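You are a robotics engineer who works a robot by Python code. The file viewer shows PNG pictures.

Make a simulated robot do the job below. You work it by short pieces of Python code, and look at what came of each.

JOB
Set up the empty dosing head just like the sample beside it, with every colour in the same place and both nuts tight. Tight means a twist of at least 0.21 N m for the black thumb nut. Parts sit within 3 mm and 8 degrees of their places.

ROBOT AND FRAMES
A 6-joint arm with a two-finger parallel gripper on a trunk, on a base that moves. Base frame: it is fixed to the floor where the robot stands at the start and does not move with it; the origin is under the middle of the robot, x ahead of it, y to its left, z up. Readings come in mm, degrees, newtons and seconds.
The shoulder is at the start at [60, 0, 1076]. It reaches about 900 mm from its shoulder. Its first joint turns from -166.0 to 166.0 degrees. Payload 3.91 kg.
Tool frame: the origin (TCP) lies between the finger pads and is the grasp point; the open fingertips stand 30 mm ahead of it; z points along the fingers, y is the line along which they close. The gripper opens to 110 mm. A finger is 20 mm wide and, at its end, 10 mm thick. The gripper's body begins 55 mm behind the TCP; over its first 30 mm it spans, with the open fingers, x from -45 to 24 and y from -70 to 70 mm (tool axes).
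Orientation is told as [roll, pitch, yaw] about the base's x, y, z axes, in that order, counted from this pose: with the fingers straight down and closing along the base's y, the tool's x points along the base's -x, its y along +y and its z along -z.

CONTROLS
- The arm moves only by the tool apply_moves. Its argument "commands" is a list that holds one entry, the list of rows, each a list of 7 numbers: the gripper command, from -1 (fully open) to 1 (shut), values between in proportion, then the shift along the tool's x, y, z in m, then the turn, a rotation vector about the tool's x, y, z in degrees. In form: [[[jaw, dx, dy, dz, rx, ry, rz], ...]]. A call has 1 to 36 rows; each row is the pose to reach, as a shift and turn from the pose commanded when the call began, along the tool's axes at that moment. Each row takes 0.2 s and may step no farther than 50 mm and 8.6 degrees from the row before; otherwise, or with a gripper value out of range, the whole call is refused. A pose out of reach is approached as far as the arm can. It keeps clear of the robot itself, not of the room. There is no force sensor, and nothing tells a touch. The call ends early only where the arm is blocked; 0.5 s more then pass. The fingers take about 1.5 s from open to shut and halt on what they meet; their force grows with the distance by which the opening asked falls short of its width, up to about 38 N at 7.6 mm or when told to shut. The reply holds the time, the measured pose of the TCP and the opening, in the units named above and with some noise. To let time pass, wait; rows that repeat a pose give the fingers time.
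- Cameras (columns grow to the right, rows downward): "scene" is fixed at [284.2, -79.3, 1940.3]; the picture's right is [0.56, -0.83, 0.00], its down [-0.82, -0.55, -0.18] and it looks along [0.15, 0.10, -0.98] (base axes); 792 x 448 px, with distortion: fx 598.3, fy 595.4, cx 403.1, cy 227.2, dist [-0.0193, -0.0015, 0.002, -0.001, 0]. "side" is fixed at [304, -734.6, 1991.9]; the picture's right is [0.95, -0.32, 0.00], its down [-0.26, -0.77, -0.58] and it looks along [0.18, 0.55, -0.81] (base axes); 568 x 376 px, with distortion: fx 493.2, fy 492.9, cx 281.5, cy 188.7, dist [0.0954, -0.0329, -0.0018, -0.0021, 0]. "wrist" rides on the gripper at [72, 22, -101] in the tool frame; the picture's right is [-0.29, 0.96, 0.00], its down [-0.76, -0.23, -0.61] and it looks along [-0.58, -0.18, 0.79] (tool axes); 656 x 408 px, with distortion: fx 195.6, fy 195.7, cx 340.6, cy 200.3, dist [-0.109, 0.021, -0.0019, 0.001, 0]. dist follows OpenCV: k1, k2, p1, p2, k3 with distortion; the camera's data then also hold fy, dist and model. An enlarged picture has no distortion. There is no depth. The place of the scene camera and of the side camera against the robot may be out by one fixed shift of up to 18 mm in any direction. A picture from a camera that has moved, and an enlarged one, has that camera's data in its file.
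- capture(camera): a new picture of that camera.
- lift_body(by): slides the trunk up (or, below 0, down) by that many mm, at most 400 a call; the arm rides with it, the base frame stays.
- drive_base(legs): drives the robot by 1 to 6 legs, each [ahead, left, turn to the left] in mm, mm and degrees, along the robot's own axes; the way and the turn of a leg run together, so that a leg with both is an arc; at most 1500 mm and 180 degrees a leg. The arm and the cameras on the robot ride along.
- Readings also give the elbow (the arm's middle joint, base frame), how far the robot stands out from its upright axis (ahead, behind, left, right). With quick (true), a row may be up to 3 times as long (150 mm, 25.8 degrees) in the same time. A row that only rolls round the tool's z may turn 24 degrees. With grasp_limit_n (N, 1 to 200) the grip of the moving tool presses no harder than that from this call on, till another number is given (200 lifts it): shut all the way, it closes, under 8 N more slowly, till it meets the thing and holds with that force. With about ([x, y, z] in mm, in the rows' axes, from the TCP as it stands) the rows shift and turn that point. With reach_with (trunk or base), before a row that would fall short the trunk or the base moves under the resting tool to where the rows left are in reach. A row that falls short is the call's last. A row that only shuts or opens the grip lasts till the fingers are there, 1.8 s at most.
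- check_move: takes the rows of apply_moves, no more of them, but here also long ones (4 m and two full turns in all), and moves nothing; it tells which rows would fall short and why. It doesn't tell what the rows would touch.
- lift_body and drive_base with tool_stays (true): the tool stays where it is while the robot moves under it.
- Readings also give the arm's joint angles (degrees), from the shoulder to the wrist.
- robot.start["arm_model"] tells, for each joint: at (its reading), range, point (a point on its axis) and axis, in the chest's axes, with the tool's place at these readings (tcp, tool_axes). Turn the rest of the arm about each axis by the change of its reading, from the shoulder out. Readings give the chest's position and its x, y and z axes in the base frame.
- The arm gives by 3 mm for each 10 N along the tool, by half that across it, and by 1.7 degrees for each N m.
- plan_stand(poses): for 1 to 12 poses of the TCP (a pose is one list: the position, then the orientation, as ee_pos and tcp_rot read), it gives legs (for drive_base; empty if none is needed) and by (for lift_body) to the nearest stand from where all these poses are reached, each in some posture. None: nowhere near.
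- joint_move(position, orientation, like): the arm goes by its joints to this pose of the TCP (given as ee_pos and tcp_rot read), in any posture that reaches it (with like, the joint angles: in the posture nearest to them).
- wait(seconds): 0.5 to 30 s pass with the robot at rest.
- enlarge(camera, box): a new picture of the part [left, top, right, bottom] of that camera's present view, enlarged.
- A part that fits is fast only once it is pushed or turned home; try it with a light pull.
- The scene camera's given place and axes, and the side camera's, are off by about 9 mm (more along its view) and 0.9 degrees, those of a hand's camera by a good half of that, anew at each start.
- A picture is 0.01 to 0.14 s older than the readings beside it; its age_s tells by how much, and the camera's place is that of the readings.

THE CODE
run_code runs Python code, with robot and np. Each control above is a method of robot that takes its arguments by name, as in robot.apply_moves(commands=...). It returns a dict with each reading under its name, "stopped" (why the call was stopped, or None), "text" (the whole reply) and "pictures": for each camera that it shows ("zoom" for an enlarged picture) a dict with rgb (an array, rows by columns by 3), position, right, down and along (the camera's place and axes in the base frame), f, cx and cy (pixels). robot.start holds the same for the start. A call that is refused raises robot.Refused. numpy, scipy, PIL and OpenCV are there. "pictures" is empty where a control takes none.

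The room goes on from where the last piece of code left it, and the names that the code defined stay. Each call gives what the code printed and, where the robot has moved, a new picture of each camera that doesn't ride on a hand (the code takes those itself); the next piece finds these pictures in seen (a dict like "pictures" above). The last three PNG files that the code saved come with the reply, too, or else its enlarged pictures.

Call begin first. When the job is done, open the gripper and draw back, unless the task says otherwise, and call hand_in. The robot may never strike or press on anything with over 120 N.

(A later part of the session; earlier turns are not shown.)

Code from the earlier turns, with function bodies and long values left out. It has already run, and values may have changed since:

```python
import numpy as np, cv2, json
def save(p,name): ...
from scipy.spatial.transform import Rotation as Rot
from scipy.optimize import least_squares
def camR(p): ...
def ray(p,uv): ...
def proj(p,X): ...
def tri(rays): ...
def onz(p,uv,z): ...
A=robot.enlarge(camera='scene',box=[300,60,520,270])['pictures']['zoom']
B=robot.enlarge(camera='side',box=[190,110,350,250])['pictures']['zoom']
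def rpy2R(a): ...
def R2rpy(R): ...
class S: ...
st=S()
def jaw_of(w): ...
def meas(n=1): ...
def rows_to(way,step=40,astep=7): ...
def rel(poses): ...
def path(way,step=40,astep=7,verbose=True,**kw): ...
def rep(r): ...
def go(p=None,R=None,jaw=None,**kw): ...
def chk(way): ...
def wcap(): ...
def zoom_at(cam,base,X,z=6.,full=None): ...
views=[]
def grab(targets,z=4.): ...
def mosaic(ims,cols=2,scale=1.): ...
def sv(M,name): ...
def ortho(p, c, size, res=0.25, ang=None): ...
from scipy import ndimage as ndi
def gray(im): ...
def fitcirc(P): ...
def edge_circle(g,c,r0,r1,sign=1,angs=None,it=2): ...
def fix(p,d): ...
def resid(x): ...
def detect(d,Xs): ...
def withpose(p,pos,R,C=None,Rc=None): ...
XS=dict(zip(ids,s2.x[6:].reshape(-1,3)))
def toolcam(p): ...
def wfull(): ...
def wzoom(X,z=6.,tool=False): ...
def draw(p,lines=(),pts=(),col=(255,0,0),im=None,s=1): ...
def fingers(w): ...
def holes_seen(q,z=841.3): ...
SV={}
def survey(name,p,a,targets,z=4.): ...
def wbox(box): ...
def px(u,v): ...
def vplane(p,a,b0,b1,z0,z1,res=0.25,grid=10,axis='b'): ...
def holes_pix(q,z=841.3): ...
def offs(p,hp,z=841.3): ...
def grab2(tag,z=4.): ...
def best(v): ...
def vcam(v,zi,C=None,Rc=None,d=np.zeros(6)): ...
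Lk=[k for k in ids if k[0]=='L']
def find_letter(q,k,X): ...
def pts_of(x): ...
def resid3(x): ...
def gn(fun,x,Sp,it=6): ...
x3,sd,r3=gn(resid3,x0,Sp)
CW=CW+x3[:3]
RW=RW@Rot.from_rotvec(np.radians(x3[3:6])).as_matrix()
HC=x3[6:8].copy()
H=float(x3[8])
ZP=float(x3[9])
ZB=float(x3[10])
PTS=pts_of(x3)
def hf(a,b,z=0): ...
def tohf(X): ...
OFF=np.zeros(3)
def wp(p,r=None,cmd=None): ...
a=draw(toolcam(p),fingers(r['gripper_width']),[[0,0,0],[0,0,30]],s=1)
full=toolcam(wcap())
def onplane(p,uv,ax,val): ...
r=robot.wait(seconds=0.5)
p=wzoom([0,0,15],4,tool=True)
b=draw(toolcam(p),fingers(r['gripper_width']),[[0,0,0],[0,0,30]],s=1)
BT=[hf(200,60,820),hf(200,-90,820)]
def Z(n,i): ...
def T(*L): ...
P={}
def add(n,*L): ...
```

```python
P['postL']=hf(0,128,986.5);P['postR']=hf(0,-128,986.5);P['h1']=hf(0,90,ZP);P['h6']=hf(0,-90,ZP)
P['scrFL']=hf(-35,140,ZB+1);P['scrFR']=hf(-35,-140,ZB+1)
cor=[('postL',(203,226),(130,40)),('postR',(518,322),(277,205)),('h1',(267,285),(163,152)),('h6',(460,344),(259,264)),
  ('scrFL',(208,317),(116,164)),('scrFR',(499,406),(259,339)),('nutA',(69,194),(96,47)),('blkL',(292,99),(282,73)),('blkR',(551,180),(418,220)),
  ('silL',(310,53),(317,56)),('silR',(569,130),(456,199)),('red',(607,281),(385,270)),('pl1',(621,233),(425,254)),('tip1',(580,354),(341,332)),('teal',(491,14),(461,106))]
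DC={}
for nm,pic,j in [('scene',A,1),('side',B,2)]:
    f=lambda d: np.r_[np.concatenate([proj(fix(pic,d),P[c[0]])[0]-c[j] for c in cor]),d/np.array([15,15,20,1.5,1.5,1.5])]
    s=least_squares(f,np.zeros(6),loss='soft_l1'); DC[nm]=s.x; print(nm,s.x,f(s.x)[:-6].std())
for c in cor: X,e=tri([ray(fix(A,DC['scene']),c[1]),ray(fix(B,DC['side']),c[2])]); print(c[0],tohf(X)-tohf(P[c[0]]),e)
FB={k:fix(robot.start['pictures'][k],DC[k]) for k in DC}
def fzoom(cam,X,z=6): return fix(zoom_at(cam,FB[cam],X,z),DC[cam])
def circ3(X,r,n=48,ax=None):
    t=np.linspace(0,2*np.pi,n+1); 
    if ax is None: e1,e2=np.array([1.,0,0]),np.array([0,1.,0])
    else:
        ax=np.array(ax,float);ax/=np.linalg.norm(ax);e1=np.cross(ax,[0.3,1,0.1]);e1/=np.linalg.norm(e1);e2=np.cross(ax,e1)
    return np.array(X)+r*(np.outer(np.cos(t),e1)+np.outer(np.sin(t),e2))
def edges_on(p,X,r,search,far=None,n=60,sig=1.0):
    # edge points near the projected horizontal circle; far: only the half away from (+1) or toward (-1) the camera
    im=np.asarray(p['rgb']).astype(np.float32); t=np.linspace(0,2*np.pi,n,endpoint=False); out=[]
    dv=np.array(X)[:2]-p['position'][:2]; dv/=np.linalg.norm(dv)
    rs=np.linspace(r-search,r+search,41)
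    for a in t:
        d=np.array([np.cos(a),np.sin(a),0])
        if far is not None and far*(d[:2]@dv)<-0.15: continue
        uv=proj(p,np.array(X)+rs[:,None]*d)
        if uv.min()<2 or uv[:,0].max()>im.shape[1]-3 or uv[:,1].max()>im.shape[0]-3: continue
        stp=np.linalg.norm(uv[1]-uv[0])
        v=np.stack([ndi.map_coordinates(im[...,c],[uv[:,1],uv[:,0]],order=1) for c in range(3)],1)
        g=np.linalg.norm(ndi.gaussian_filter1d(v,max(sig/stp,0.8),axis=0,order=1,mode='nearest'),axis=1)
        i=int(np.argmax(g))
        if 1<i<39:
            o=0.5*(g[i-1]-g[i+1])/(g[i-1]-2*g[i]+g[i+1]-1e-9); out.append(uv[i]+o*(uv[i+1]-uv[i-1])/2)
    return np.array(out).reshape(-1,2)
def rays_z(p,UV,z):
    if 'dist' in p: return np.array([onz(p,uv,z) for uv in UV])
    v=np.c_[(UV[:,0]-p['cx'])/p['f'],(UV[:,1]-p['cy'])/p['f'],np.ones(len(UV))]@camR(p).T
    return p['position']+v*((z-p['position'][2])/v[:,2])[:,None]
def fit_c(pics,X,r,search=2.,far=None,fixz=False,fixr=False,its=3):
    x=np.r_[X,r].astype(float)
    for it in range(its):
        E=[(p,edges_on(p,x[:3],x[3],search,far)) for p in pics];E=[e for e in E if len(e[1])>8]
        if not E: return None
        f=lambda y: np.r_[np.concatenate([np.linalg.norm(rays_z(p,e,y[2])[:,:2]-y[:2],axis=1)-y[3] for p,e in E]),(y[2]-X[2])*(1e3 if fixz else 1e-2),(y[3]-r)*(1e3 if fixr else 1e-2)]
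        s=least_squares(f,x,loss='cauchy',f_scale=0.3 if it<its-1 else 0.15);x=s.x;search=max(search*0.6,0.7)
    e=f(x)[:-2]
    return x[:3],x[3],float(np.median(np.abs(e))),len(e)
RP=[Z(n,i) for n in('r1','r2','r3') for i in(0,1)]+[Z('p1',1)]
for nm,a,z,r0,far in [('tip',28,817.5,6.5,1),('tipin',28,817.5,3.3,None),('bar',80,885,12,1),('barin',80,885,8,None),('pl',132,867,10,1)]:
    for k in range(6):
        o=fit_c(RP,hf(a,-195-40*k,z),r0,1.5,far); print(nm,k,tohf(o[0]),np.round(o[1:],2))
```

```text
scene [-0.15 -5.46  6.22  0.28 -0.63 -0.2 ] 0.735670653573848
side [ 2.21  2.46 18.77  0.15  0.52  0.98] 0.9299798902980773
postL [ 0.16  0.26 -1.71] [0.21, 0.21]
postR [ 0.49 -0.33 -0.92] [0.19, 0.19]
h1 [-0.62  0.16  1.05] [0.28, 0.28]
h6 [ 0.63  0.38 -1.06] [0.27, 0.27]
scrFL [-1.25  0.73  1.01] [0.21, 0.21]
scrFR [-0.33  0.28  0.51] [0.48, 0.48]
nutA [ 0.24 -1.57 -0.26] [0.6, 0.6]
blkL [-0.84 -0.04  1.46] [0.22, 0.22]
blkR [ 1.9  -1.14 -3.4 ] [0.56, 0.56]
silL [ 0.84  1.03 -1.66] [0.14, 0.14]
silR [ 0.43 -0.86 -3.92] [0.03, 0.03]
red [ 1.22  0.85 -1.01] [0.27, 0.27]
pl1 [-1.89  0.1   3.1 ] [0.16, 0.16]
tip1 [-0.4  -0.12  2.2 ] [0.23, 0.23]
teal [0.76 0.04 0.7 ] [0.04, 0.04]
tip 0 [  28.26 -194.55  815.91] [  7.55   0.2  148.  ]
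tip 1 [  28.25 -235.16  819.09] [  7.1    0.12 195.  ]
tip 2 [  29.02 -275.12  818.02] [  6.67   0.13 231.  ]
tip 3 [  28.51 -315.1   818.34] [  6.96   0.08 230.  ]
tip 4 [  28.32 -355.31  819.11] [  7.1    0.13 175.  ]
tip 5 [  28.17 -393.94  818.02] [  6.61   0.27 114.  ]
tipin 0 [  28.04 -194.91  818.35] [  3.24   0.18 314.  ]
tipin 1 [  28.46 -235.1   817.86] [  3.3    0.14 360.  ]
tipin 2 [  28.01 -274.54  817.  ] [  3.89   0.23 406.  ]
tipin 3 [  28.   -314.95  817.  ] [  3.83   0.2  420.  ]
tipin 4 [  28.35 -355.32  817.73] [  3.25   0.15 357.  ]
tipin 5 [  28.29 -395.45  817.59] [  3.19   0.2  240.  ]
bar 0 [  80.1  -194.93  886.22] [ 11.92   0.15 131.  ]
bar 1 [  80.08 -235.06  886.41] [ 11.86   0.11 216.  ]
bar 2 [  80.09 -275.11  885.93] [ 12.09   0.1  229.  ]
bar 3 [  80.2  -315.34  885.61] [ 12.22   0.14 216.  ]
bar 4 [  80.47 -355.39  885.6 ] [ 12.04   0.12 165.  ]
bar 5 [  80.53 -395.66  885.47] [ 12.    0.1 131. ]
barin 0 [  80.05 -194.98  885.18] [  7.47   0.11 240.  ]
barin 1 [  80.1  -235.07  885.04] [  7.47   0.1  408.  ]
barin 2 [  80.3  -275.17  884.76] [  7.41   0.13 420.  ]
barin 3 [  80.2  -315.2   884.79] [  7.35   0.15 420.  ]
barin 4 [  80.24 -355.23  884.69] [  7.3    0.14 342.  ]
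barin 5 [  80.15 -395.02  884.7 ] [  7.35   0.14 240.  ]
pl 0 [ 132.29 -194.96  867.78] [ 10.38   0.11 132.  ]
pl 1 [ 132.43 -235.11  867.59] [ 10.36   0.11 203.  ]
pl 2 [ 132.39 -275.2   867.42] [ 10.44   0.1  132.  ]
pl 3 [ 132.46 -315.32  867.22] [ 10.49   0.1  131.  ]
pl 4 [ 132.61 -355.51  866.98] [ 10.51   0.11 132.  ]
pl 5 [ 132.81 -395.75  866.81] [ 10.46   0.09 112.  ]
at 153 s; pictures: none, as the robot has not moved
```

```python
go(hf(-40,0,1100),rpy2R([0,0,H]),jaw_of(20))
go(hf(-60,-230,1130),rpy2R([0,0,H]))
def box(x0,x1,y0,y1,z0,z1):
    c=np.array([[x,y,z] for x in(x0,x1) for y in(y0,y1) for z in(z0,z1)],float)
    return [c[[i,j]] for i in range(8) for j in range(i+1,8) if bin(i^j).count('1')==1]
def toolview(cam,ax,val,u0,u1,z0,z1,res=0.4,zoom=4):
    r=st.last;R=rpy2R(r['tcp_rot']);p=fzoom(cam,st.p+R@[10,0,-70],zoom)
    w,h=int((u1-u0)/res),int((z1-z0)/res);U,V=np.meshgrid(np.arange(w),np.arange(h))
    L=np.zeros((w*h,3));L[:,ax]=val;L[:,1-ax]=u0+U.ravel()*res;L[:,2]=z0+V.ravel()*res
    uv=proj(p,st.p+L@R.T).astype(np.float32)
    im=cv2.remap(np.asarray(p['rgb']),uv[:,0].reshape(h,w),uv[:,1].reshape(h,w),cv2.INTER_CUBIC)
    im=(255*(im/255.)**0.6).astype(np.uint8)
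    for zz in range(int(z0),int(z1),20):
        y=int((zz-z0)/res); im[y,::4]=(255,0,0); cv2.putText(im,str(zz),(2,y-2),0,0.4,(255,255,0),1)
    for uu in range(int(u0),int(u1),20):
        x=int((uu-u0)/res); im[::4,x]=(255,0,0); cv2.putText(im,str(uu),(x-10,h-4),0,0.4,(255,255,0),1)
    return im
print(chk([(hf(-60,-330,1180),rpy2R([-45,0,H]))]))
go(hf(-60,-330,1180),rpy2R([-45,0,H]))
d=FB['side']['position']-st.p; print(st.R.T@d/np.linalg.norm(d))
sv(toolview('side',1,0,-100,140,-220,40,zoom=2.5),'a.png')
```

```text
t 155.9 pos [435.4, 71.3, 1100.0] rot [0.0, 0.0, 16.8] err [-1.8 -0.7  0. ] [0.   0.   0.13] w 19.8 q [-10.6, 15.7, 0.0, 91.6, 0.1, 72.5, -6.1]
t 158.2 pos [483.2, -154.5, 1131.6] rot [0.0, 0.0, 16.8] err [-0.83 -0.43  1.6 ] [0.   0.   0.13] w 19.8 q [20.2, 24.4, 0.0, 75.0, 0.1, 80.6, -37.0]
every row is in reach
t 160.0 pos [513.3, -251.2, 1180.2] rot [-44.9, -0.2, 16.7] err [ 0.59 -1.34  0.2 ] [ 0.15 -0.16  0.03] w 19.8 q [15.3, 21.0, 0.0, 81.1, -44.1, 58.9, -14.9]
[ 0.35 -0.89 -0.3 ]
at 160 s; pictures: scene, side, a.png
```

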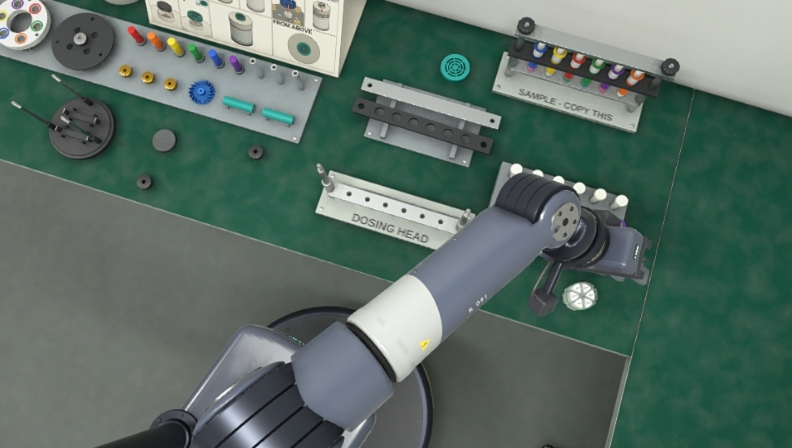

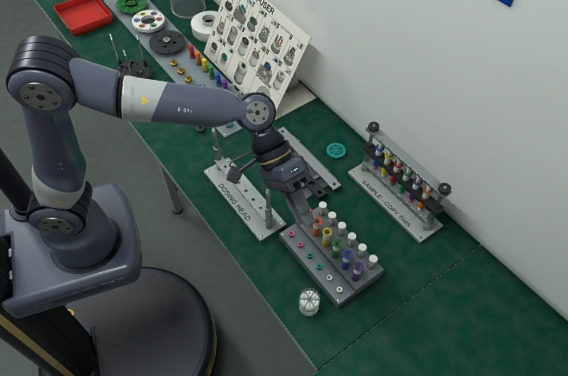

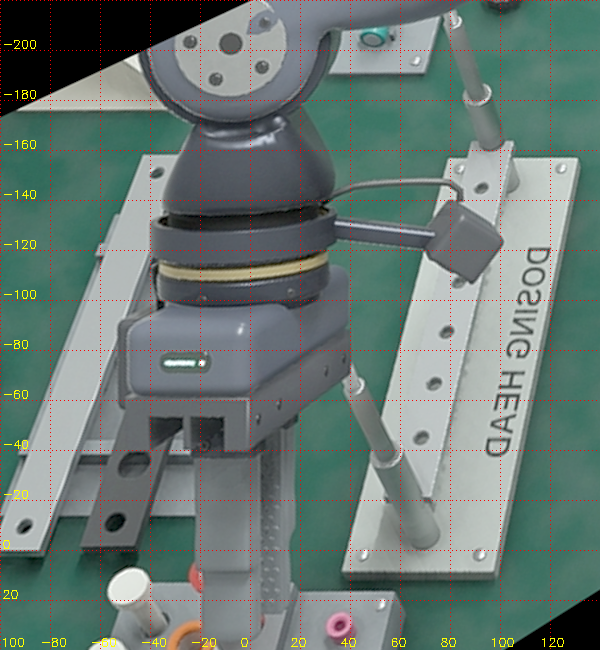

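```python
sv(mosaic([vplane(Z('r3',0),28.2,-170,-300,790,840,0.1,5),vplane(Z('r3',0),80.1,-170,-300,805,900,0.1,5)],1,0.8),'a.png')
sv(vplane(Z('r3',0),132.3,-170,-300,805,885,0.12,5),'b.png')
def cylpts(a,b,r,z0,z1):
    t=np.linspace(0,2*np.pi,max(12,int(r*2)),endpoint=False);o=[]
    for z in np.linspace(z0,z1,max(2,int((z1-z0)/3))): o.append(hf(a+r*np.cos(t),b+r*np.sin(t),np.full_like(t,z)).T)
    o.append(hf(a+.5*r*np.cos(t),b+.5*r*np.sin(t),np.full_like(t,z1)).T)
    return np.vstack(o)
def slab(a0,a1,b0,b1,z,d=4):
    Aa,Bb=np.meshgrid(np.linspace(a0,a1,int((a1-a0)/d)+2),np.linspace(b0,b1,int((b1-b0)/d)+2)); return hf(Aa.ravel(),Bb.ravel(),np.full(Aa.size,z)).T
ENV={}
for s,n in((1,'L'),(-1,'R')): ENV['post'+n]=np.vstack([cylpts(0,128*s,10,793,888.5),cylpts(0,128*s,6,888.5,962.5),cylpts(0,128*s,4,962.5,986.5)])
ENV['plate']=slab(-15,15,-128,128,ZP,2);ENV['base']=slab(-45,45,-150,150,ZB)
ENV['rack']=np.vstack([slab(4,54,-420,-170,806,2),slab(54,160,-420,-170,820)])
for k in range(6):
    ENV['tip%d'%k]=cylpts(28.2,-195-40*k,7,806,818);ENV['bar%d'%k]=np.vstack([cylpts(80.1,-195-40*k,9,820,882),cylpts(80.1,-195-40*k,12,882,886)])
    ENV['pl%d'%k]=np.vstack([cylpts(132.3,-195-40*k,6,820,862),cylpts(132.3,-195-40*k,10.5,862,867.5)])
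ENV['blk']=slab(168,199,-145,150,807,2);ENV['sil']=slab(221,247,-142,143,807,2)
ENV['sample']=np.vstack([slab(335,370,-410,-105,z) for z in range(900,991,10)])
X=onz(FB['scene'],(580,296),830);print('thing',tohf(X)); ENV['thing']=cylpts(*tohf(X)[:2],36,785,850)
def sdbox(L,lo,hi):
    c=(np.array(lo)+hi)/2.;h=(np.array(hi)-lo)/2.;q=np.abs(L-c)-h
    return np.linalg.norm(np.maximum(q,0),axis=1)+np.minimum(q.max(1),0)
def clear(p,R,w,skip=(),n=3):
    out=[]
    for k,E in ENV.items():
        if k in skip: continue
        L=(E-p)@R;La=L.copy();La[:,1]=np.abs(La[:,1]);yy=max(57,w/2+16)
        rad=np.hypot(L[:,0],L[:,1])
        parts={'ftip':sdbox(La,[-10,w/2,10],[10,w/2+10,30]),'fing':sdbox(La,[-13,w/2,-55],[13,w/2+16,12]),'body':sdbox(L,[-45,-yy,-115],[24,yy,-55]),
          'flange':sdbox(np.c_[rad,L[:,2]],[-45,-260],[45,-105]),'cam':np.linalg.norm(L-[86,24,-112],axis=1)-30,'brk':sdbox(L,[30,0,-145],[90,35,-120])}
        nm=min(parts,key=lambda q:parts[q].min()); out.append((round(float(parts[nm].min()),1),k,nm))
    return sorted(out)[:n]
def tcp_for(X,R,L): return np.array(X)-R@np.array(L,float)
for tilt in(15,20):
  print('tilt',tilt)
  for k in range(6):
    best_=[]
    for y in range(-150,151,15):
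        R=rpy2R([0,-tilt,H+y]);p=tcp_for(hf(28.2,-195-40*k,814),R,[0,0,25])
        best_.append((clear(p,R,22,('tip%d'%k,'rack'),1)[0][0],y))
    print('pick',k,best_)
  for k in range(6):
    best_=[]
    for y in range(-150,151,15):
        R=rpy2R([0,-tilt,H+y]);p=tcp_for(hf(0,90-36*k,814+34.4),R,[0,0,25])
        best_.append((clear(p,R,22,('plate',),1)[0][0],y))
    print('place',k,best_)
```

```text
thing [ -54.85 -374.85  830.  ]
tilt 15
pick 0 [(-0.7, -150), (-0.7, -135), (-5.1, -120), (-5.9, -105), (-14.3, -90), (-22.0, -75), (-22.2, -60), (-14.7, -45), (-5.6, -30), (-5.4, -15), (0.5, 0), (7.2, 15), (5.7, 30), (5.7, 45), (5.8, 60), (1.0, 75), (-0.7, 90), (-0.5, 105), (0.6, 120), (-0.7, 135), (-0.7, 150)]
pick 1 [(-0.7, -150), (-0.7, -135), (0.6, -120), (-0.5, -105), (-0.7, -90), (-11.2, -75), (-23.1, -60), (3.2, -45), (5.7, -30), (7.8, -15), (10.7, 0), (7.8, 15), (5.7, 30), (7.5, 45), (5.8, 60), (1.0, 75), (-0.7, 90), (-0.5, 105), (0.6, 120), (-0.7, 135), (-0.7, 150)]
pick 2 [(-0.7, -150), (-0.7, -135), (0.6, -120), (-0.5, -105), (-0.7, -90), (-2.5, -75), (-1.9, -60), (7.5, -45), (5.7, -30), (7.8, -15), (10.7, 0), (7.8, 15), (5.7, 30), (7.5, 45), (5.8, 60), (1.0, 75), (-0.7, 90), (-0.5, 105), (0.6, 120), (-0.7, 135), (-0.7, 150)]
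pick 3 [(-0.7, -150), (-0.7, -135), (0.6, -120), (-0.5, -105), (-0.7, -90), (1.0, -75), (5.8, -60), (7.5, -45), (5.7, -30), (7.8, -15), (10.7, 0), (7.8, 15), (5.7, 30), (7.5, 45), (5.8, 60), (1.0, 75), (-0.7, 90), (-0.5, 105), (0.6, 120), (-0.7, 135), (-0.7, 150)]
pick 4 [(-0.7, -150), (-0.7, -135), (0.6, -120), (-0.5, -105), (-0.7, -90), (1.0, -75), (5.8, -60), (7.5, -45), (5.7, -30), (7.8, -15), (10.7, 0), (7.8, 15), (5.7, 30), (7.5, 45), (5.8, 60), (1.0, 75), (-0.7, 90), (-0.5, 105), (0.6, 120), (-0.7, 135), (-0.7, 150)]
pick 5 [(-0.7, -150), (-0.7, -135), (0.6, -120), (-0.5, -105), (-0.7, -90), (1.0, -75), (5.8, -60), (7.5, -45), (5.7, -30), (7.8, -15), (10.7, 0), (10.6, 15), (9.7, 30), (12.1, 45), (14.1, 60), (10.8, 75), (7.3, 90), (3.9, 105), (0.6, 120), (-0.7, 135), (-0.7, 150)]
place 0 [(-29.3, -150), (-29.9, -135), (-25.9, -120), (-22.8, -105), (-21.8, -90), (-22.8, -75), (-25.9, -60), (-29.9, -45), (-29.3, -30), (-26.1, -15), (-22.0, 0), (-14.9, 15), (-7.9, 30), (-0.9, 45), (4.2, 60), (8.2, 75), (9.3, 90), (8.2, 105), (4.2, 120), (-0.9, 135), (-7.9, 150)]
place 1 [(1.1, -150), (-7.5, -135), (-3.6, -120), (-10.3, -105), (-13.1, -90), (-10.3, -75), (-3.6, -60), (-7.5, -45), (1.1, -30), (8.7, -15), (11.0, 0), (8.7, 15), (9.9, 30), (23.8, 45), (35.3, 60), (42.9, 75), (31.9, 90), (25.8, 105), (35.3, 120), (23.8, 135), (9.9, 150)]
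place 2 [(32.3, -150), (23.8, -135), (29.9, -120), (17.9, -105), (-10.4, -90), (-22.8, -75), (2.8, -60), (23.8, -45), (32.3, -30), (43.5, -15), (47.0, 0), (43.7, 15), (44.1, 30), (48.4, 45), (48.4, 60), (29.8, 75), (0.6, 90), (-9.4, 105), (13.7, 120), (44.7, 135), (44.1, 150)]
place 3 [(44.1, -150), (48.4, -135), (48.4, -120), (29.8, -105), (0.6, -90), (-9.4, -75), (13.7, -60), (44.7, -45), (44.1, -30), (43.7, -15), (47.0, 0), (43.5, 15), (32.3, 30), (23.8, 45), (29.9, 60), (17.9, 75), (-10.4, 90), (-22.8, 105), (2.8, 120), (23.8, 135), (32.3, 150)]
place 4 [(9.9, -150), (23.8, -135), (35.3, -120), (42.9, -105), (31.9, -90), (25.8, -75), (35.3, -60), (23.8, -45), (9.9, -30), (8.7, -15), (11.0, 0), (8.7, 15), (1.1, 30), (-7.5, 45), (-3.6, 60), (-10.3, 75), (-13.1, 90), (-10.3, 105), (-3.6, 120), (-7.5, 135), (1.1, 150)]
place 5 [(-7.9, -150), (-0.9, -135), (4.2, -120), (8.2, -105), (9.3, -90), (8.2, -75), (4.2, -60), (-0.9, -45), (-7.9, -30), (-14.9, -15), (-22.0, 0), (-26.1, 15), (-29.3, 30), (-29.9, 45), (-25.9, 60), (-22.8, 75), (-21.8, 90), (-22.8, 105), (-25.9, 120), (-29.9, 135), (-29.3, 150)]
tilt 20
pick 0 [(-4.2, -150), (-3.8, -135), (-5.7, -120), (-14.0, -105), (-20.5, -90), (-35.7, -75), (-36.1, -60), (-21.2, -45), (-13.1, -30), (-5.4, -15), (0.3, 0), (7.1, 15), (4.1, 30), (6.0, 45), (6.1, 60), (0.2, 75), (-3.4, 90), (-3.7, 105), (-3.0, 120), (-3.8, 135), (-4.2, 150)]
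pick 1 [(-4.2, -150), (-3.8, -135), (-3.0, -120), (-3.7, -105), (-3.4, -90), (-6.8, -75), (-14.2, -60), (6.0, -45), (4.1, -30), (7.1, -15), (10.7, 0), (7.1, 15), (4.1, 30), (6.0, 45), (6.1, 60), (0.2, 75), (-3.4, 90), (-3.7, 105), (-3.0, 120), (-3.8, 135), (-4.2, 150)]
pick 2 [(-4.2, -150), (-3.8, -135), (-3.0, -120), (-3.7, -105), (-3.4, -90), (-10.4, -75), (-7.4, -60), (6.0, -45), (4.1, -30), (7.1, -15), (10.7, 0), (7.1, 15), (4.1, 30), (6.0, 45), (6.1, 60), (0.2, 75), (-3.4, 90), (-3.7, 105), (-3.0, 120), (-3.8, 135), (-4.2, 150)]
pick 3 [(-4.2, -150), (-3.8, -135), (-3.0, -120), (-3.7, -105), (-3.4, -90), (0.2, -75), (6.1, -60), (6.0, -45), (4.1, -30), (7.1, -15), (10.7, 0), (7.1, 15), (4.1, 30), (6.0, 45), (6.1, 60), (0.2, 75), (-3.4, 90), (-3.7, 105), (-3.0, 120), (-3.8, 135), (-4.2, 150)]
pick 4 [(-4.2, -150), (-3.8, -135), (-3.0, -120), (-3.7, -105), (-3.4, -90), (0.2, -75), (6.1, -60), (6.0, -45), (4.1, -30), (7.1, -15), (10.7, 0), (7.1, 15), (4.1, 30), (6.0, 45), (6.1, 60), (0.2, 75), (-3.4, 90), (-3.7, 105), (-3.0, 120), (-3.8, 135), (-4.2, 150)]
pick 5 [(-4.2, -150), (-3.8, -135), (-3.0, -120), (-3.7, -105), (-3.4, -90), (0.2, -75), (6.1, -60), (6.0, -45), (4.1, -30), (7.1, -15), (10.7, 0), (10.6, 15), (9.5, 30), (11.9, 45), (16.6, 60), (12.8, 75), (8.2, 90), (3.6, 105), (-0.6, 120), (-3.8, 135), (-4.2, 150)]
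place 0 [(-28.7, -150), (-29.8, -135), (-29.6, -120), (-29.2, -105), (-29.1, -90), (-29.2, -75), (-29.6, -60), (-29.8, -45), (-28.7, -30), (-22.5, -15), (-16.0, 0), (-7.7, 15), (-1.5, 30), (6.2, 45), (11.9, 60), (15.6, 75), (17.1, 90), (15.6, 105), (11.9, 120), (6.2, 135), (-1.5, 150)]
place 1 [(1.1, -150), (-10.5, -135), (-9.7, -120), (-21.2, -105), (-24.4, -90), (-21.2, -75), (-9.7, -60), (-10.5, -45), (1.1, -30), (8.7, -15), (11.0, 0), (9.1, 15), (17.4, 30), (31.6, 45), (43.2, 60), (47.7, 75), (23.4, 90), (17.5, 105), (37.4, 120), (31.6, 135), (17.4, 150)]
place 2 [(32.3, -150), (17.3, -135), (20.5, -120), (11.1, -105), (-6.1, -90), (-14.1, -75), (9.1, -60), (17.3, -45), (32.3, -30), (43.5, -15), (47.0, 0), (45.1, 15), (47.7, 30), (47.7, 45), (47.7, 60), (27.2, 75), (-5.7, 90), (-16.7, 105), (13.0, 120), (46.9, 135), (47.7, 150)]
place 3 [(47.7, -150), (47.7, -135), (47.7, -120), (27.2, -105), (-5.7, -90), (-16.7, -75), (13.0, -60), (46.9, -45), (47.7, -30), (45.1, -15), (47.0, 0), (43.5, 15), (32.3, 30), (17.3, 45), (20.5, 60), (11.1, 75), (-6.1, 90), (-14.1, 105), (9.1, 120), (17.3, 135), (32.3, 150)]
place 4 [(17.4, -150), (31.6, -135), (43.2, -120), (47.7, -105), (23.4, -90), (17.5, -75), (37.4, -60), (31.6, -45), (17.4, -30), (9.1, -15), (11.0, 0), (8.7, 15), (1.1, 30), (-10.5, 45), (-9.7, 60), (-21.2, 75), (-24.4, 90), (-21.2, 105), (-9.7, 120), (-10.5, 135), (1.1, 150)]
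place 5 [(-1.5, -150), (6.2, -135), (11.9, -120), (15.6, -105), (17.1, -90), (15.6, -75), (11.9, -60), (6.2, -45), (-1.5, -30), (-7.7, -15), (-16.0, 0), (-22.5, 15), (-28.7, 30), (-29.8, 45), (-29.6, 60), (-29.2, 75), (-29.1, 90), (-29.2, 105), (-29.6, 120), (-29.8, 135), (-28.7, 150)]
at 160 s; pictures: a.png, b.png
```

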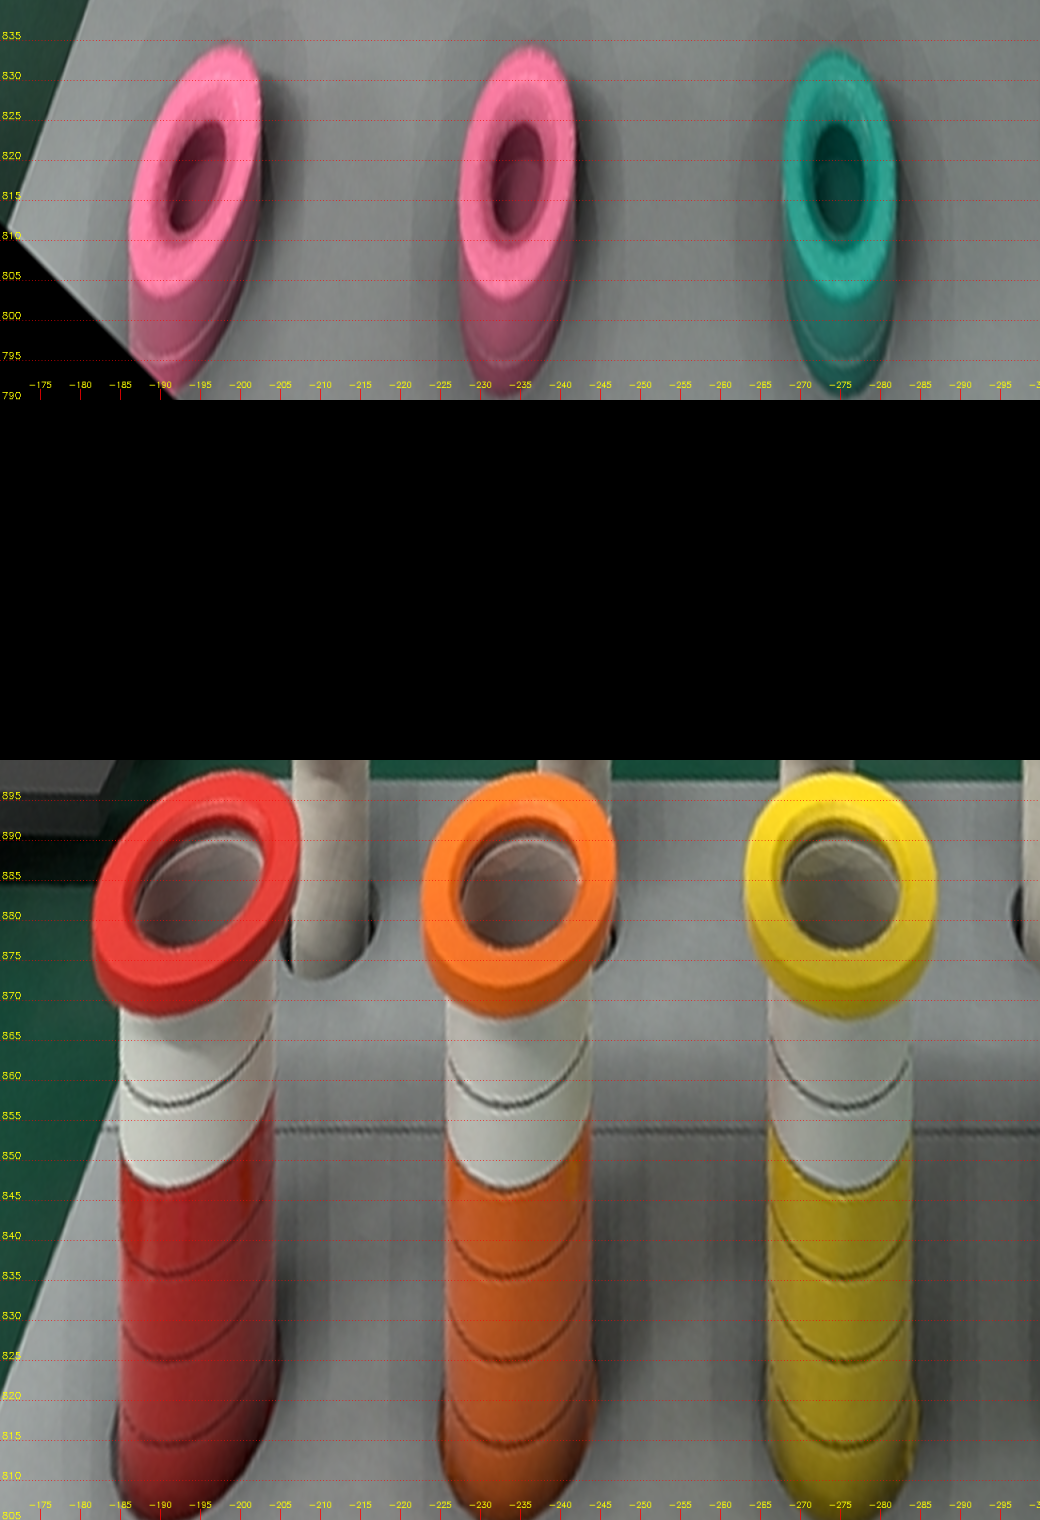

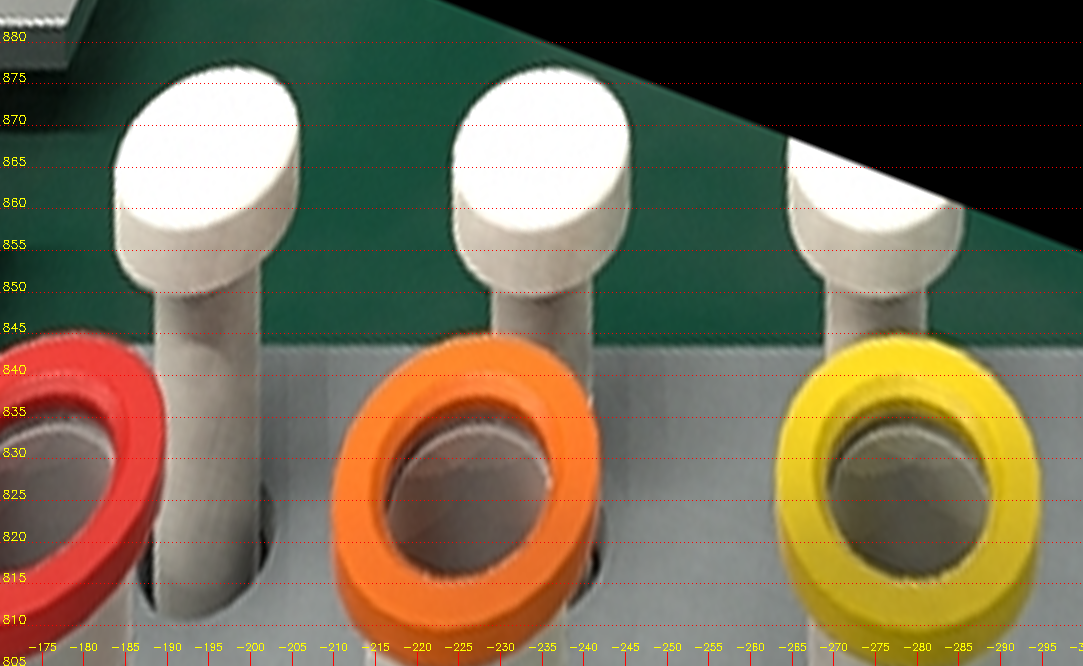

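```python
ENV['rack']=np.vstack([slab(4,54,-420,-170,805.5,2),slab(54,160,-420,-170,817)])
def pathclear(way,w,skip=(),held=None):
    worst=(99,)
    for p,R,j in rows_to(way,10,4):
        c=clear(p,R,w,skip,1)[0]
        if held is not None:
            Hp=p+held[0]@R.T
            for k,E in ENV.items():
                if k in skip: continue
                d=np.min(np.linalg.norm(E[::1,None,:]-Hp[None],axis=2))-held[1]
                if d<c[0]: c=(round(float(d),1),k,'held')
        if c[0]<worst[0]: worst=c+(tohf(p),)
    return worst
def safe(way,w,skip=(),held=None,margin=3.,**kw):
    c=pathclear(way,w,skip,held); 
    if c[0]<margin: raise RuntimeError('clearance %s'%(c,))
    print('clearance',c[:3]); return path(way,**kw)
def settle(t=0.5):
    r=robot.wait(seconds=t); st.last=r; return r
def up(p,dz): return np.array(p)+[0,0,dz]
def atz(p,z): return np.array([p[0],p[1],z])
LT=np.array([3,0,25.]); TILT=20
def tip_pose(X,yaw,z): 
    R=rpy2R([0,-TILT,H+yaw]); return tcp_for(atz(X,z),R,LT),R
k=1; X=hf(28.2,-195-40*k,818.5)
p,R=tip_pose(X,0,814.3)
print(chk([(p,R)]))
safe([(up(p,150),R,jaw_of(24)),(up(p,16),R)],24)
r=settle(); rep(r)
pz=wzoom(up(X,5),5); o=fit_c([pz],X,7,1.5,1,fixz=True); o2=fit_c([pz],X,3.2,1.2,fixz=True); print(tohf(o[0]),o[1:],tohf(o2[0]),o2[1:])
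def rot180(im): return np.ascontiguousarray(np.rot90(im,2))
sv(draw(pz,[circ3(X,7),circ3(X,3.2),circ3(up(X,-13),7)],col=(0,255,255),s=1.5),'a.png')
```

```text
every row is in reach
clearance (7.9, 'tip1', 'ftip')
t 162.8 pos [564.7, -135.0, 854.5] rot [0.0, -19.9, 16.7] err [ 0.24  0.2  -0.32] [-0.03  0.1   0.03] w 23.7 q [19.7, 52.0, 0.0, 87.6, 26.9, 26.8, -59.2]
t 163.3 pos [564.6, -135.1, 854.3] rot [0.0, -19.9, 16.7] err [ 0.14  0.1  -0.52] [-0.03  0.1   0.03] w 23.7 q [19.7, 52.0, 0.0, 87.6, 26.9, 26.8, -59.3]
[  28.21 -235.24  818.5 ] (np.float64(7.093554880759087), 0.24841929963417675, 32) [  29.05 -235.39  818.5 ] (np.float64(3.4051428186071933), 0.10861596414911401, 60)
at 163 s; pictures: scene, side, a.png
```

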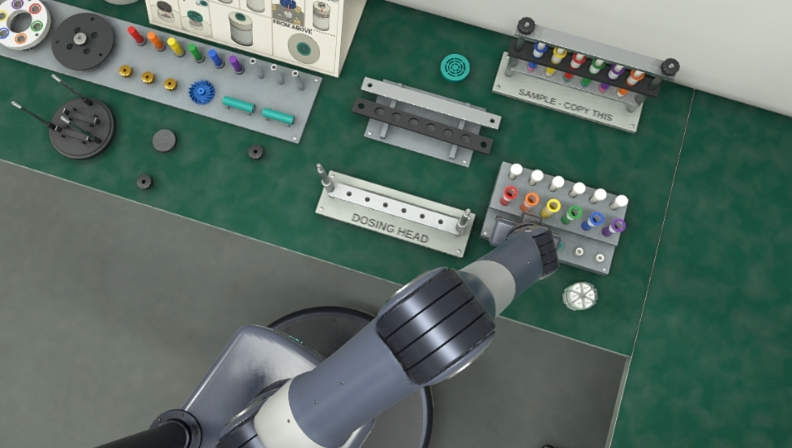

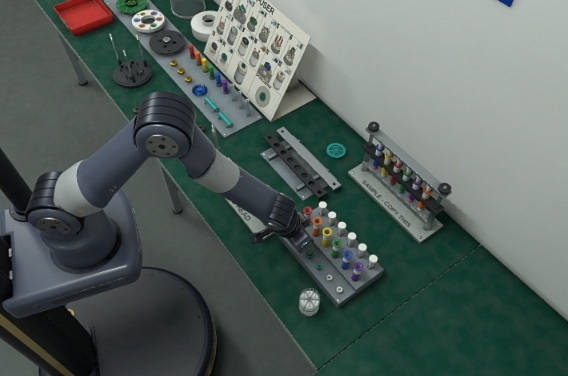

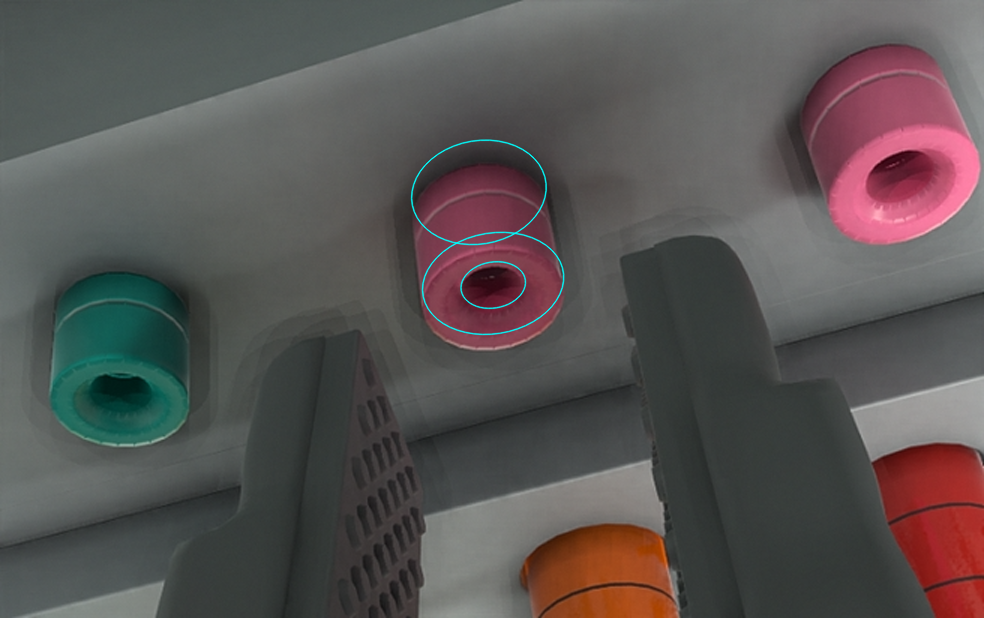

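```python
for kk in (0,1,2):
    o=fit_c([pz,Z('r2',0),Z('r1',0)],hf(28.2,-195-40*kk,820.5),7,0.9,1); print(kk,tohf(o[0]),np.round(o[1:],2))
    o=fit_c([pz],hf(28.2,-195-40*kk,820.5),7,1.2,1,fixr=True,fixz=True); print(kk,tohf(o[0]),np.round(o[1:],2))
    o=fit_c([pz],hf(28.2,-195-40*kk,808.6),7,1.2,-1,fixr=True,fixz=True); print(kk,tohf(o[0]),np.round(o[1:],2))
L=[]
for kk in (0,1,2): L+=[circ3(hf(28.2,-195-40*kk,820.5),7),circ3(hf(28.2,-195-40*kk,808.5),7)]
sv(draw(pz,L,col=(0,255,255),s=1.5),'a.png')
```

```text
0 [  28.21 -195.39  820.61] [ 7.    0.07 90.  ]
0 [  28.32 -195.36  820.5 ] [ 7.    0.02 25.  ]
0 [  28.41 -195.39  808.6 ] [ 7.    0.04 33.  ]
1 [  28.28 -235.28  820.61] [ 6.96  0.04 98.  ]
1 [  28.35 -235.27  820.5 ] [ 7.    0.03 33.  ]
1 [  28.65 -235.29  808.6 ] [ 7.    0.05 33.  ]
2 [  28.41 -275.11  820.63] [ 6.78  0.07 99.  ]
2 [  28.24 -275.    820.5 ] [ 7.    0.13 33.  ]
2 [  28.27 -275.23  808.6 ] [ 7.    0.07 33.  ]
at 163 s; pictures: a.png
```

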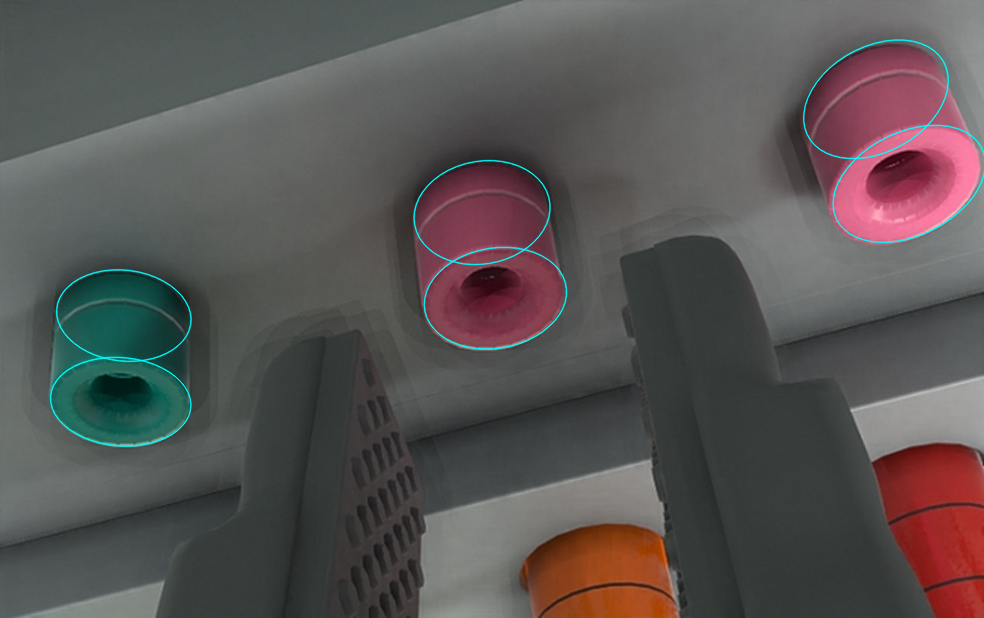

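```python
ENV['rack']=np.vstack([slab(4,54,-420,-170,808.6,2),slab(54,160,-420,-170,818)])
for kk in range(6): ENV['tip%d'%kk]=cylpts(28.3,-195.3-40*kk,7,808.6,820.6)
def tipX(k): return hf(28.3,-195.3-40*k,820.6)
X=tipX(1); p,R=tip_pose(X,0,817.2)
go(p,R,step=4); settle()
p1=wzoom([0,0,25],6,tool=True)
r=go(jaw=1,grasp_limit_n=10); r=settle(); print(r['gripper_width'])
p2=wzoom([0,0,25],6,tool=True)
TOPL=R.T@(X-p); AXL=R.T@[0,0,1.]
go(up(p,45),step=6); r=settle(); rep(r)
p3=wzoom([5,0,30],5,tool=True)
def tipdraw(pz,top=None,ax=None):
    top=TOPL if top is None else top; ax=AXL if ax is None else ax
    return draw(toolcam(pz),[circ3(top,7,ax=ax),circ3(top-12*ax,7,ax=ax),np.array([top,top-38*ax])],col=(0,255,255))
sv(mosaic([tipdraw(p1),tipdraw(p2),tipdraw(p3),p3]),'a.png')
```

```text
t 164.5 pos [564.9, -135.3, 841.5] rot [0.0, -19.9, 16.7] err [ 0.26  0.16 -0.22] [-0.03  0.1   0.03] w 23.7 q [19.7, 53.8, 0.0, 87.2, 28.3, 25.5, -60.7]
t 166.2 pos [564.6, -134.8, 842.0] rot [0.2, -19.7, 16.7] err [-0.04  0.66  0.28] [0.09 0.34 0.1 ] w 13.8 q [19.6, 53.7, 0.0, 87.2, 27.9, 25.7, -60.3]
13.8
t 168.6 pos [564.4, -134.3, 887.0] rot [0.1, -19.7, 16.7] err [-0.24  1.16  0.28] [0.   0.31 0.06] w 13.8 q [19.6, 48.0, 0.0, 87.6, 23.6, 30.4, -55.4]
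t 169.1 pos [564.4, -134.4, 886.5] rot [0.2, -19.7, 16.7] err [-0.24  1.06 -0.22] [0.09 0.34 0.1 ] w 13.8 q [19.6, 48.1, 0.0, 87.6, 23.6, 30.4, -55.4]
at 169 s; pictures: scene, side, a.png
```

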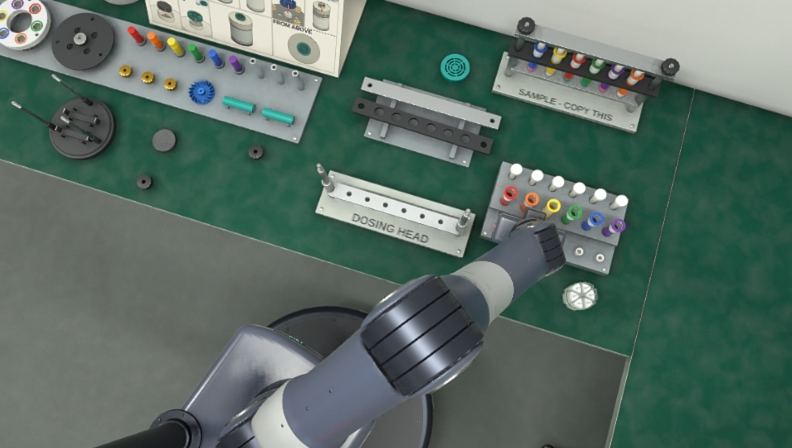

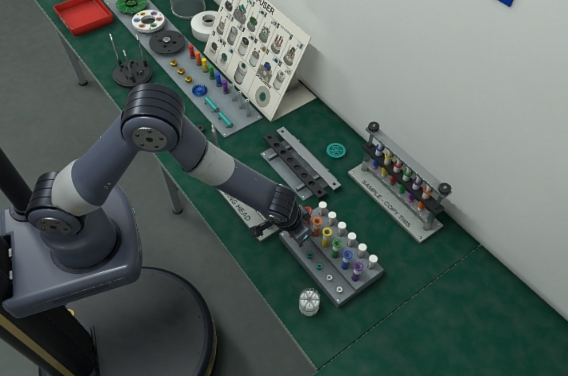

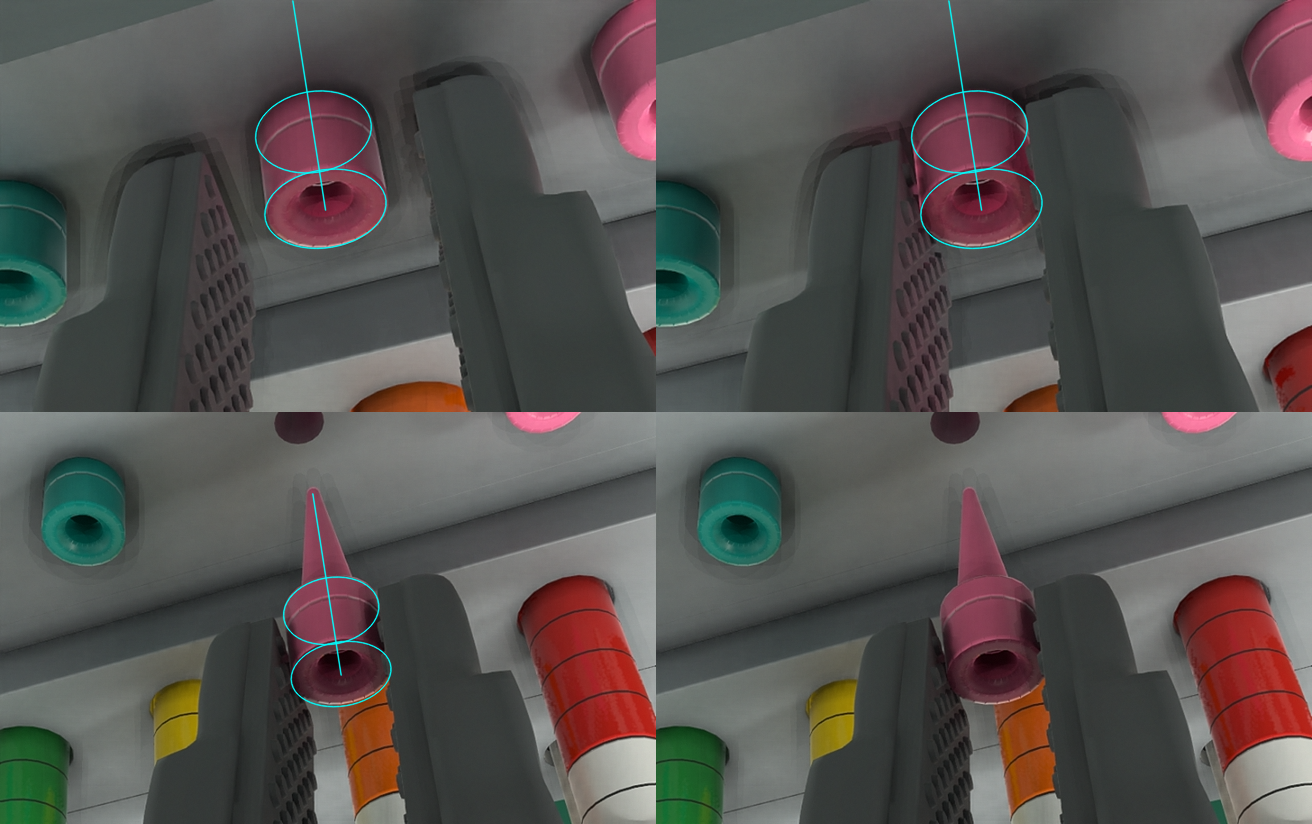

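```python
del ENV['tip1']
HELD=(np.array([TOPL-AXL*t for t in (0,12,25,38)]),4.)
def holeX(k,z=None): return hf(0,90-36*k,ZP if z is None else z)
ZT=1060
pp,Rp=tip_pose(holeX(4),-60,ZP+8.6)
print(chk([(pp,Rp)]))
safe([(atz(st.p,ZT),st.R),(atz(pp,ZT),Rp),(up(pp,31),Rp)],14,held=HELD,skip=('plate',))
r=settle(); rep(r)
pz=wzoom(holeX(4,ZP+15),3.5); hp=holes_pix(pz); print(hp.keys(),offs(pz,hp,ZP) if hp else None)
sv(draw(pz,[circ3(holeX(k),5) for k in range(6)],[holeX(4,ZP+5)],col=(0,255,255),s=1.5),'a.png')
```

```text
every row is in reach
clearance (12.9, 'postR', 'held')
t 173.8 pos [486.6, 36.7, 905.1] rot [0.0, -20.0, -43.3] err [-0.24  1.02  0.55] [0.   0.   0.03] w 13.8 q [-12.4, 37.9, 0.0, 104.0, -33.4, 30.8, 83.6]
t 174.3 pos [486.7, 36.8, 905.2] rot [0.0, -20.0, -43.3] err [-0.14  1.12  0.65] [0.   0.   0.03] w 13.8 q [-12.4, 37.9, 0.0, 104.0, -33.4, 30.8, 83.6]
dict_keys([4]) [0.28 0.92]
at 174 s; pictures: scene, side, a.png
```

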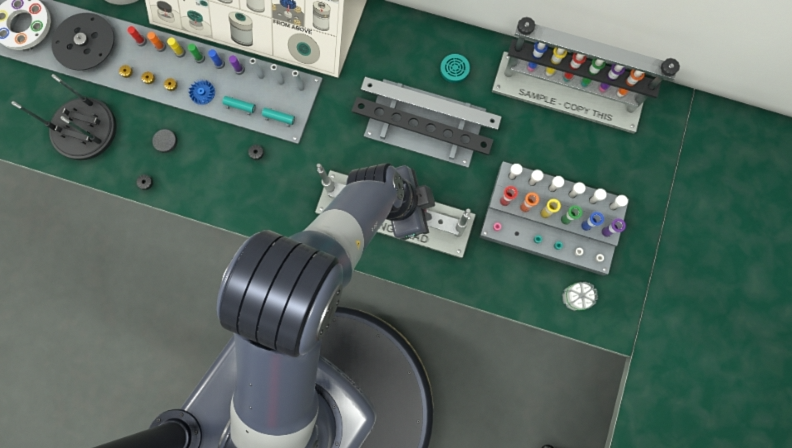

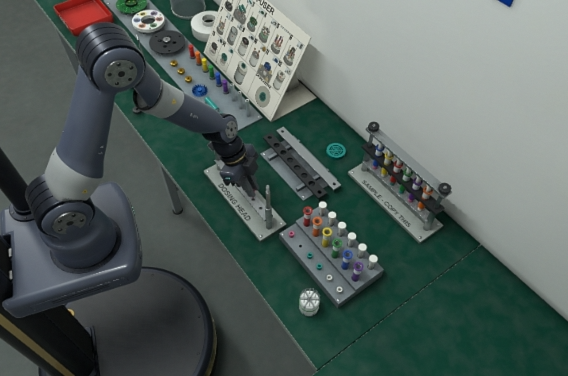

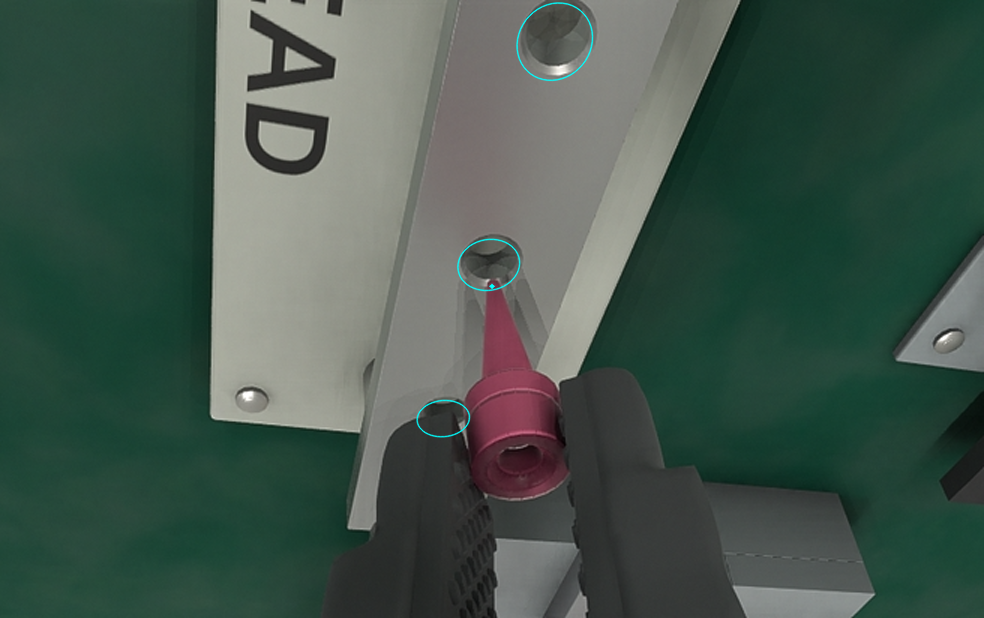

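```python
def dhf(a,b,z=0): return hf(a,b,z)-hf(0,0,0)
pp2=pp+dhf(0.2,0.4)
go(up(pp2,4),step=5); settle(); a=wzoom([0,0,25],5,tool=True)
go(up(pp2,0.0),step=2); settle(); b=wzoom([0,0,25],5,tool=True)
go(jaw=jaw_of(22)); settle(); c=wzoom([0,0,25],5,tool=True)
go(up(pp2,25),step=6); settle(); d=wzoom(holeX(4,ZP+6),5)
def tipw(pz,k): return draw(pz,[circ3(holeX(k),7),circ3(holeX(k,ZP+12),7)],col=(0,255,255))
sv(mosaic([tipdraw(a),tipdraw(b),tipw(c,4),tipw(d,4)]),'a.png')
```

```text
t 175.9 pos [486.5, 35.0, 879.0] rot [0.0, -20.0, -43.2] err [-0.42 -1.12  1.45] [-0.    0.    0.13] w 13.8 q [-12.5, 41.9, 0.0, 104.1, -37.8, 27.5, 88.6]
t 177.1 pos [486.9, 35.8, 874.4] rot [0.0, -20.0, -43.2] err [-0.02 -0.32  0.85] [-0.    0.    0.13] w 13.8 q [-12.5, 42.6, 0.0, 104.0, -38.5, 27.0, 89.4]
t 178.1 pos [486.9, 35.6, 874.7] rot [-0.1, -20.0, -43.2] err [-0.02 -0.52  1.15] [-0.07  0.06  0.09] w 21.6 q [-12.6, 42.6, 0.0, 104.1, -38.6, 27.0, 89.6]
t 180.0 pos [486.6, 37.5, 898.6] rot [0.0, -20.0, -43.2] err [-0.32  1.38  0.05] [-0.    0.    0.13] w 21.6 q [-12.5, 38.8, 0.0, 103.9, -34.3, 30.2, 84.6]
at 181 s; pictures: scene, side, a.png
```

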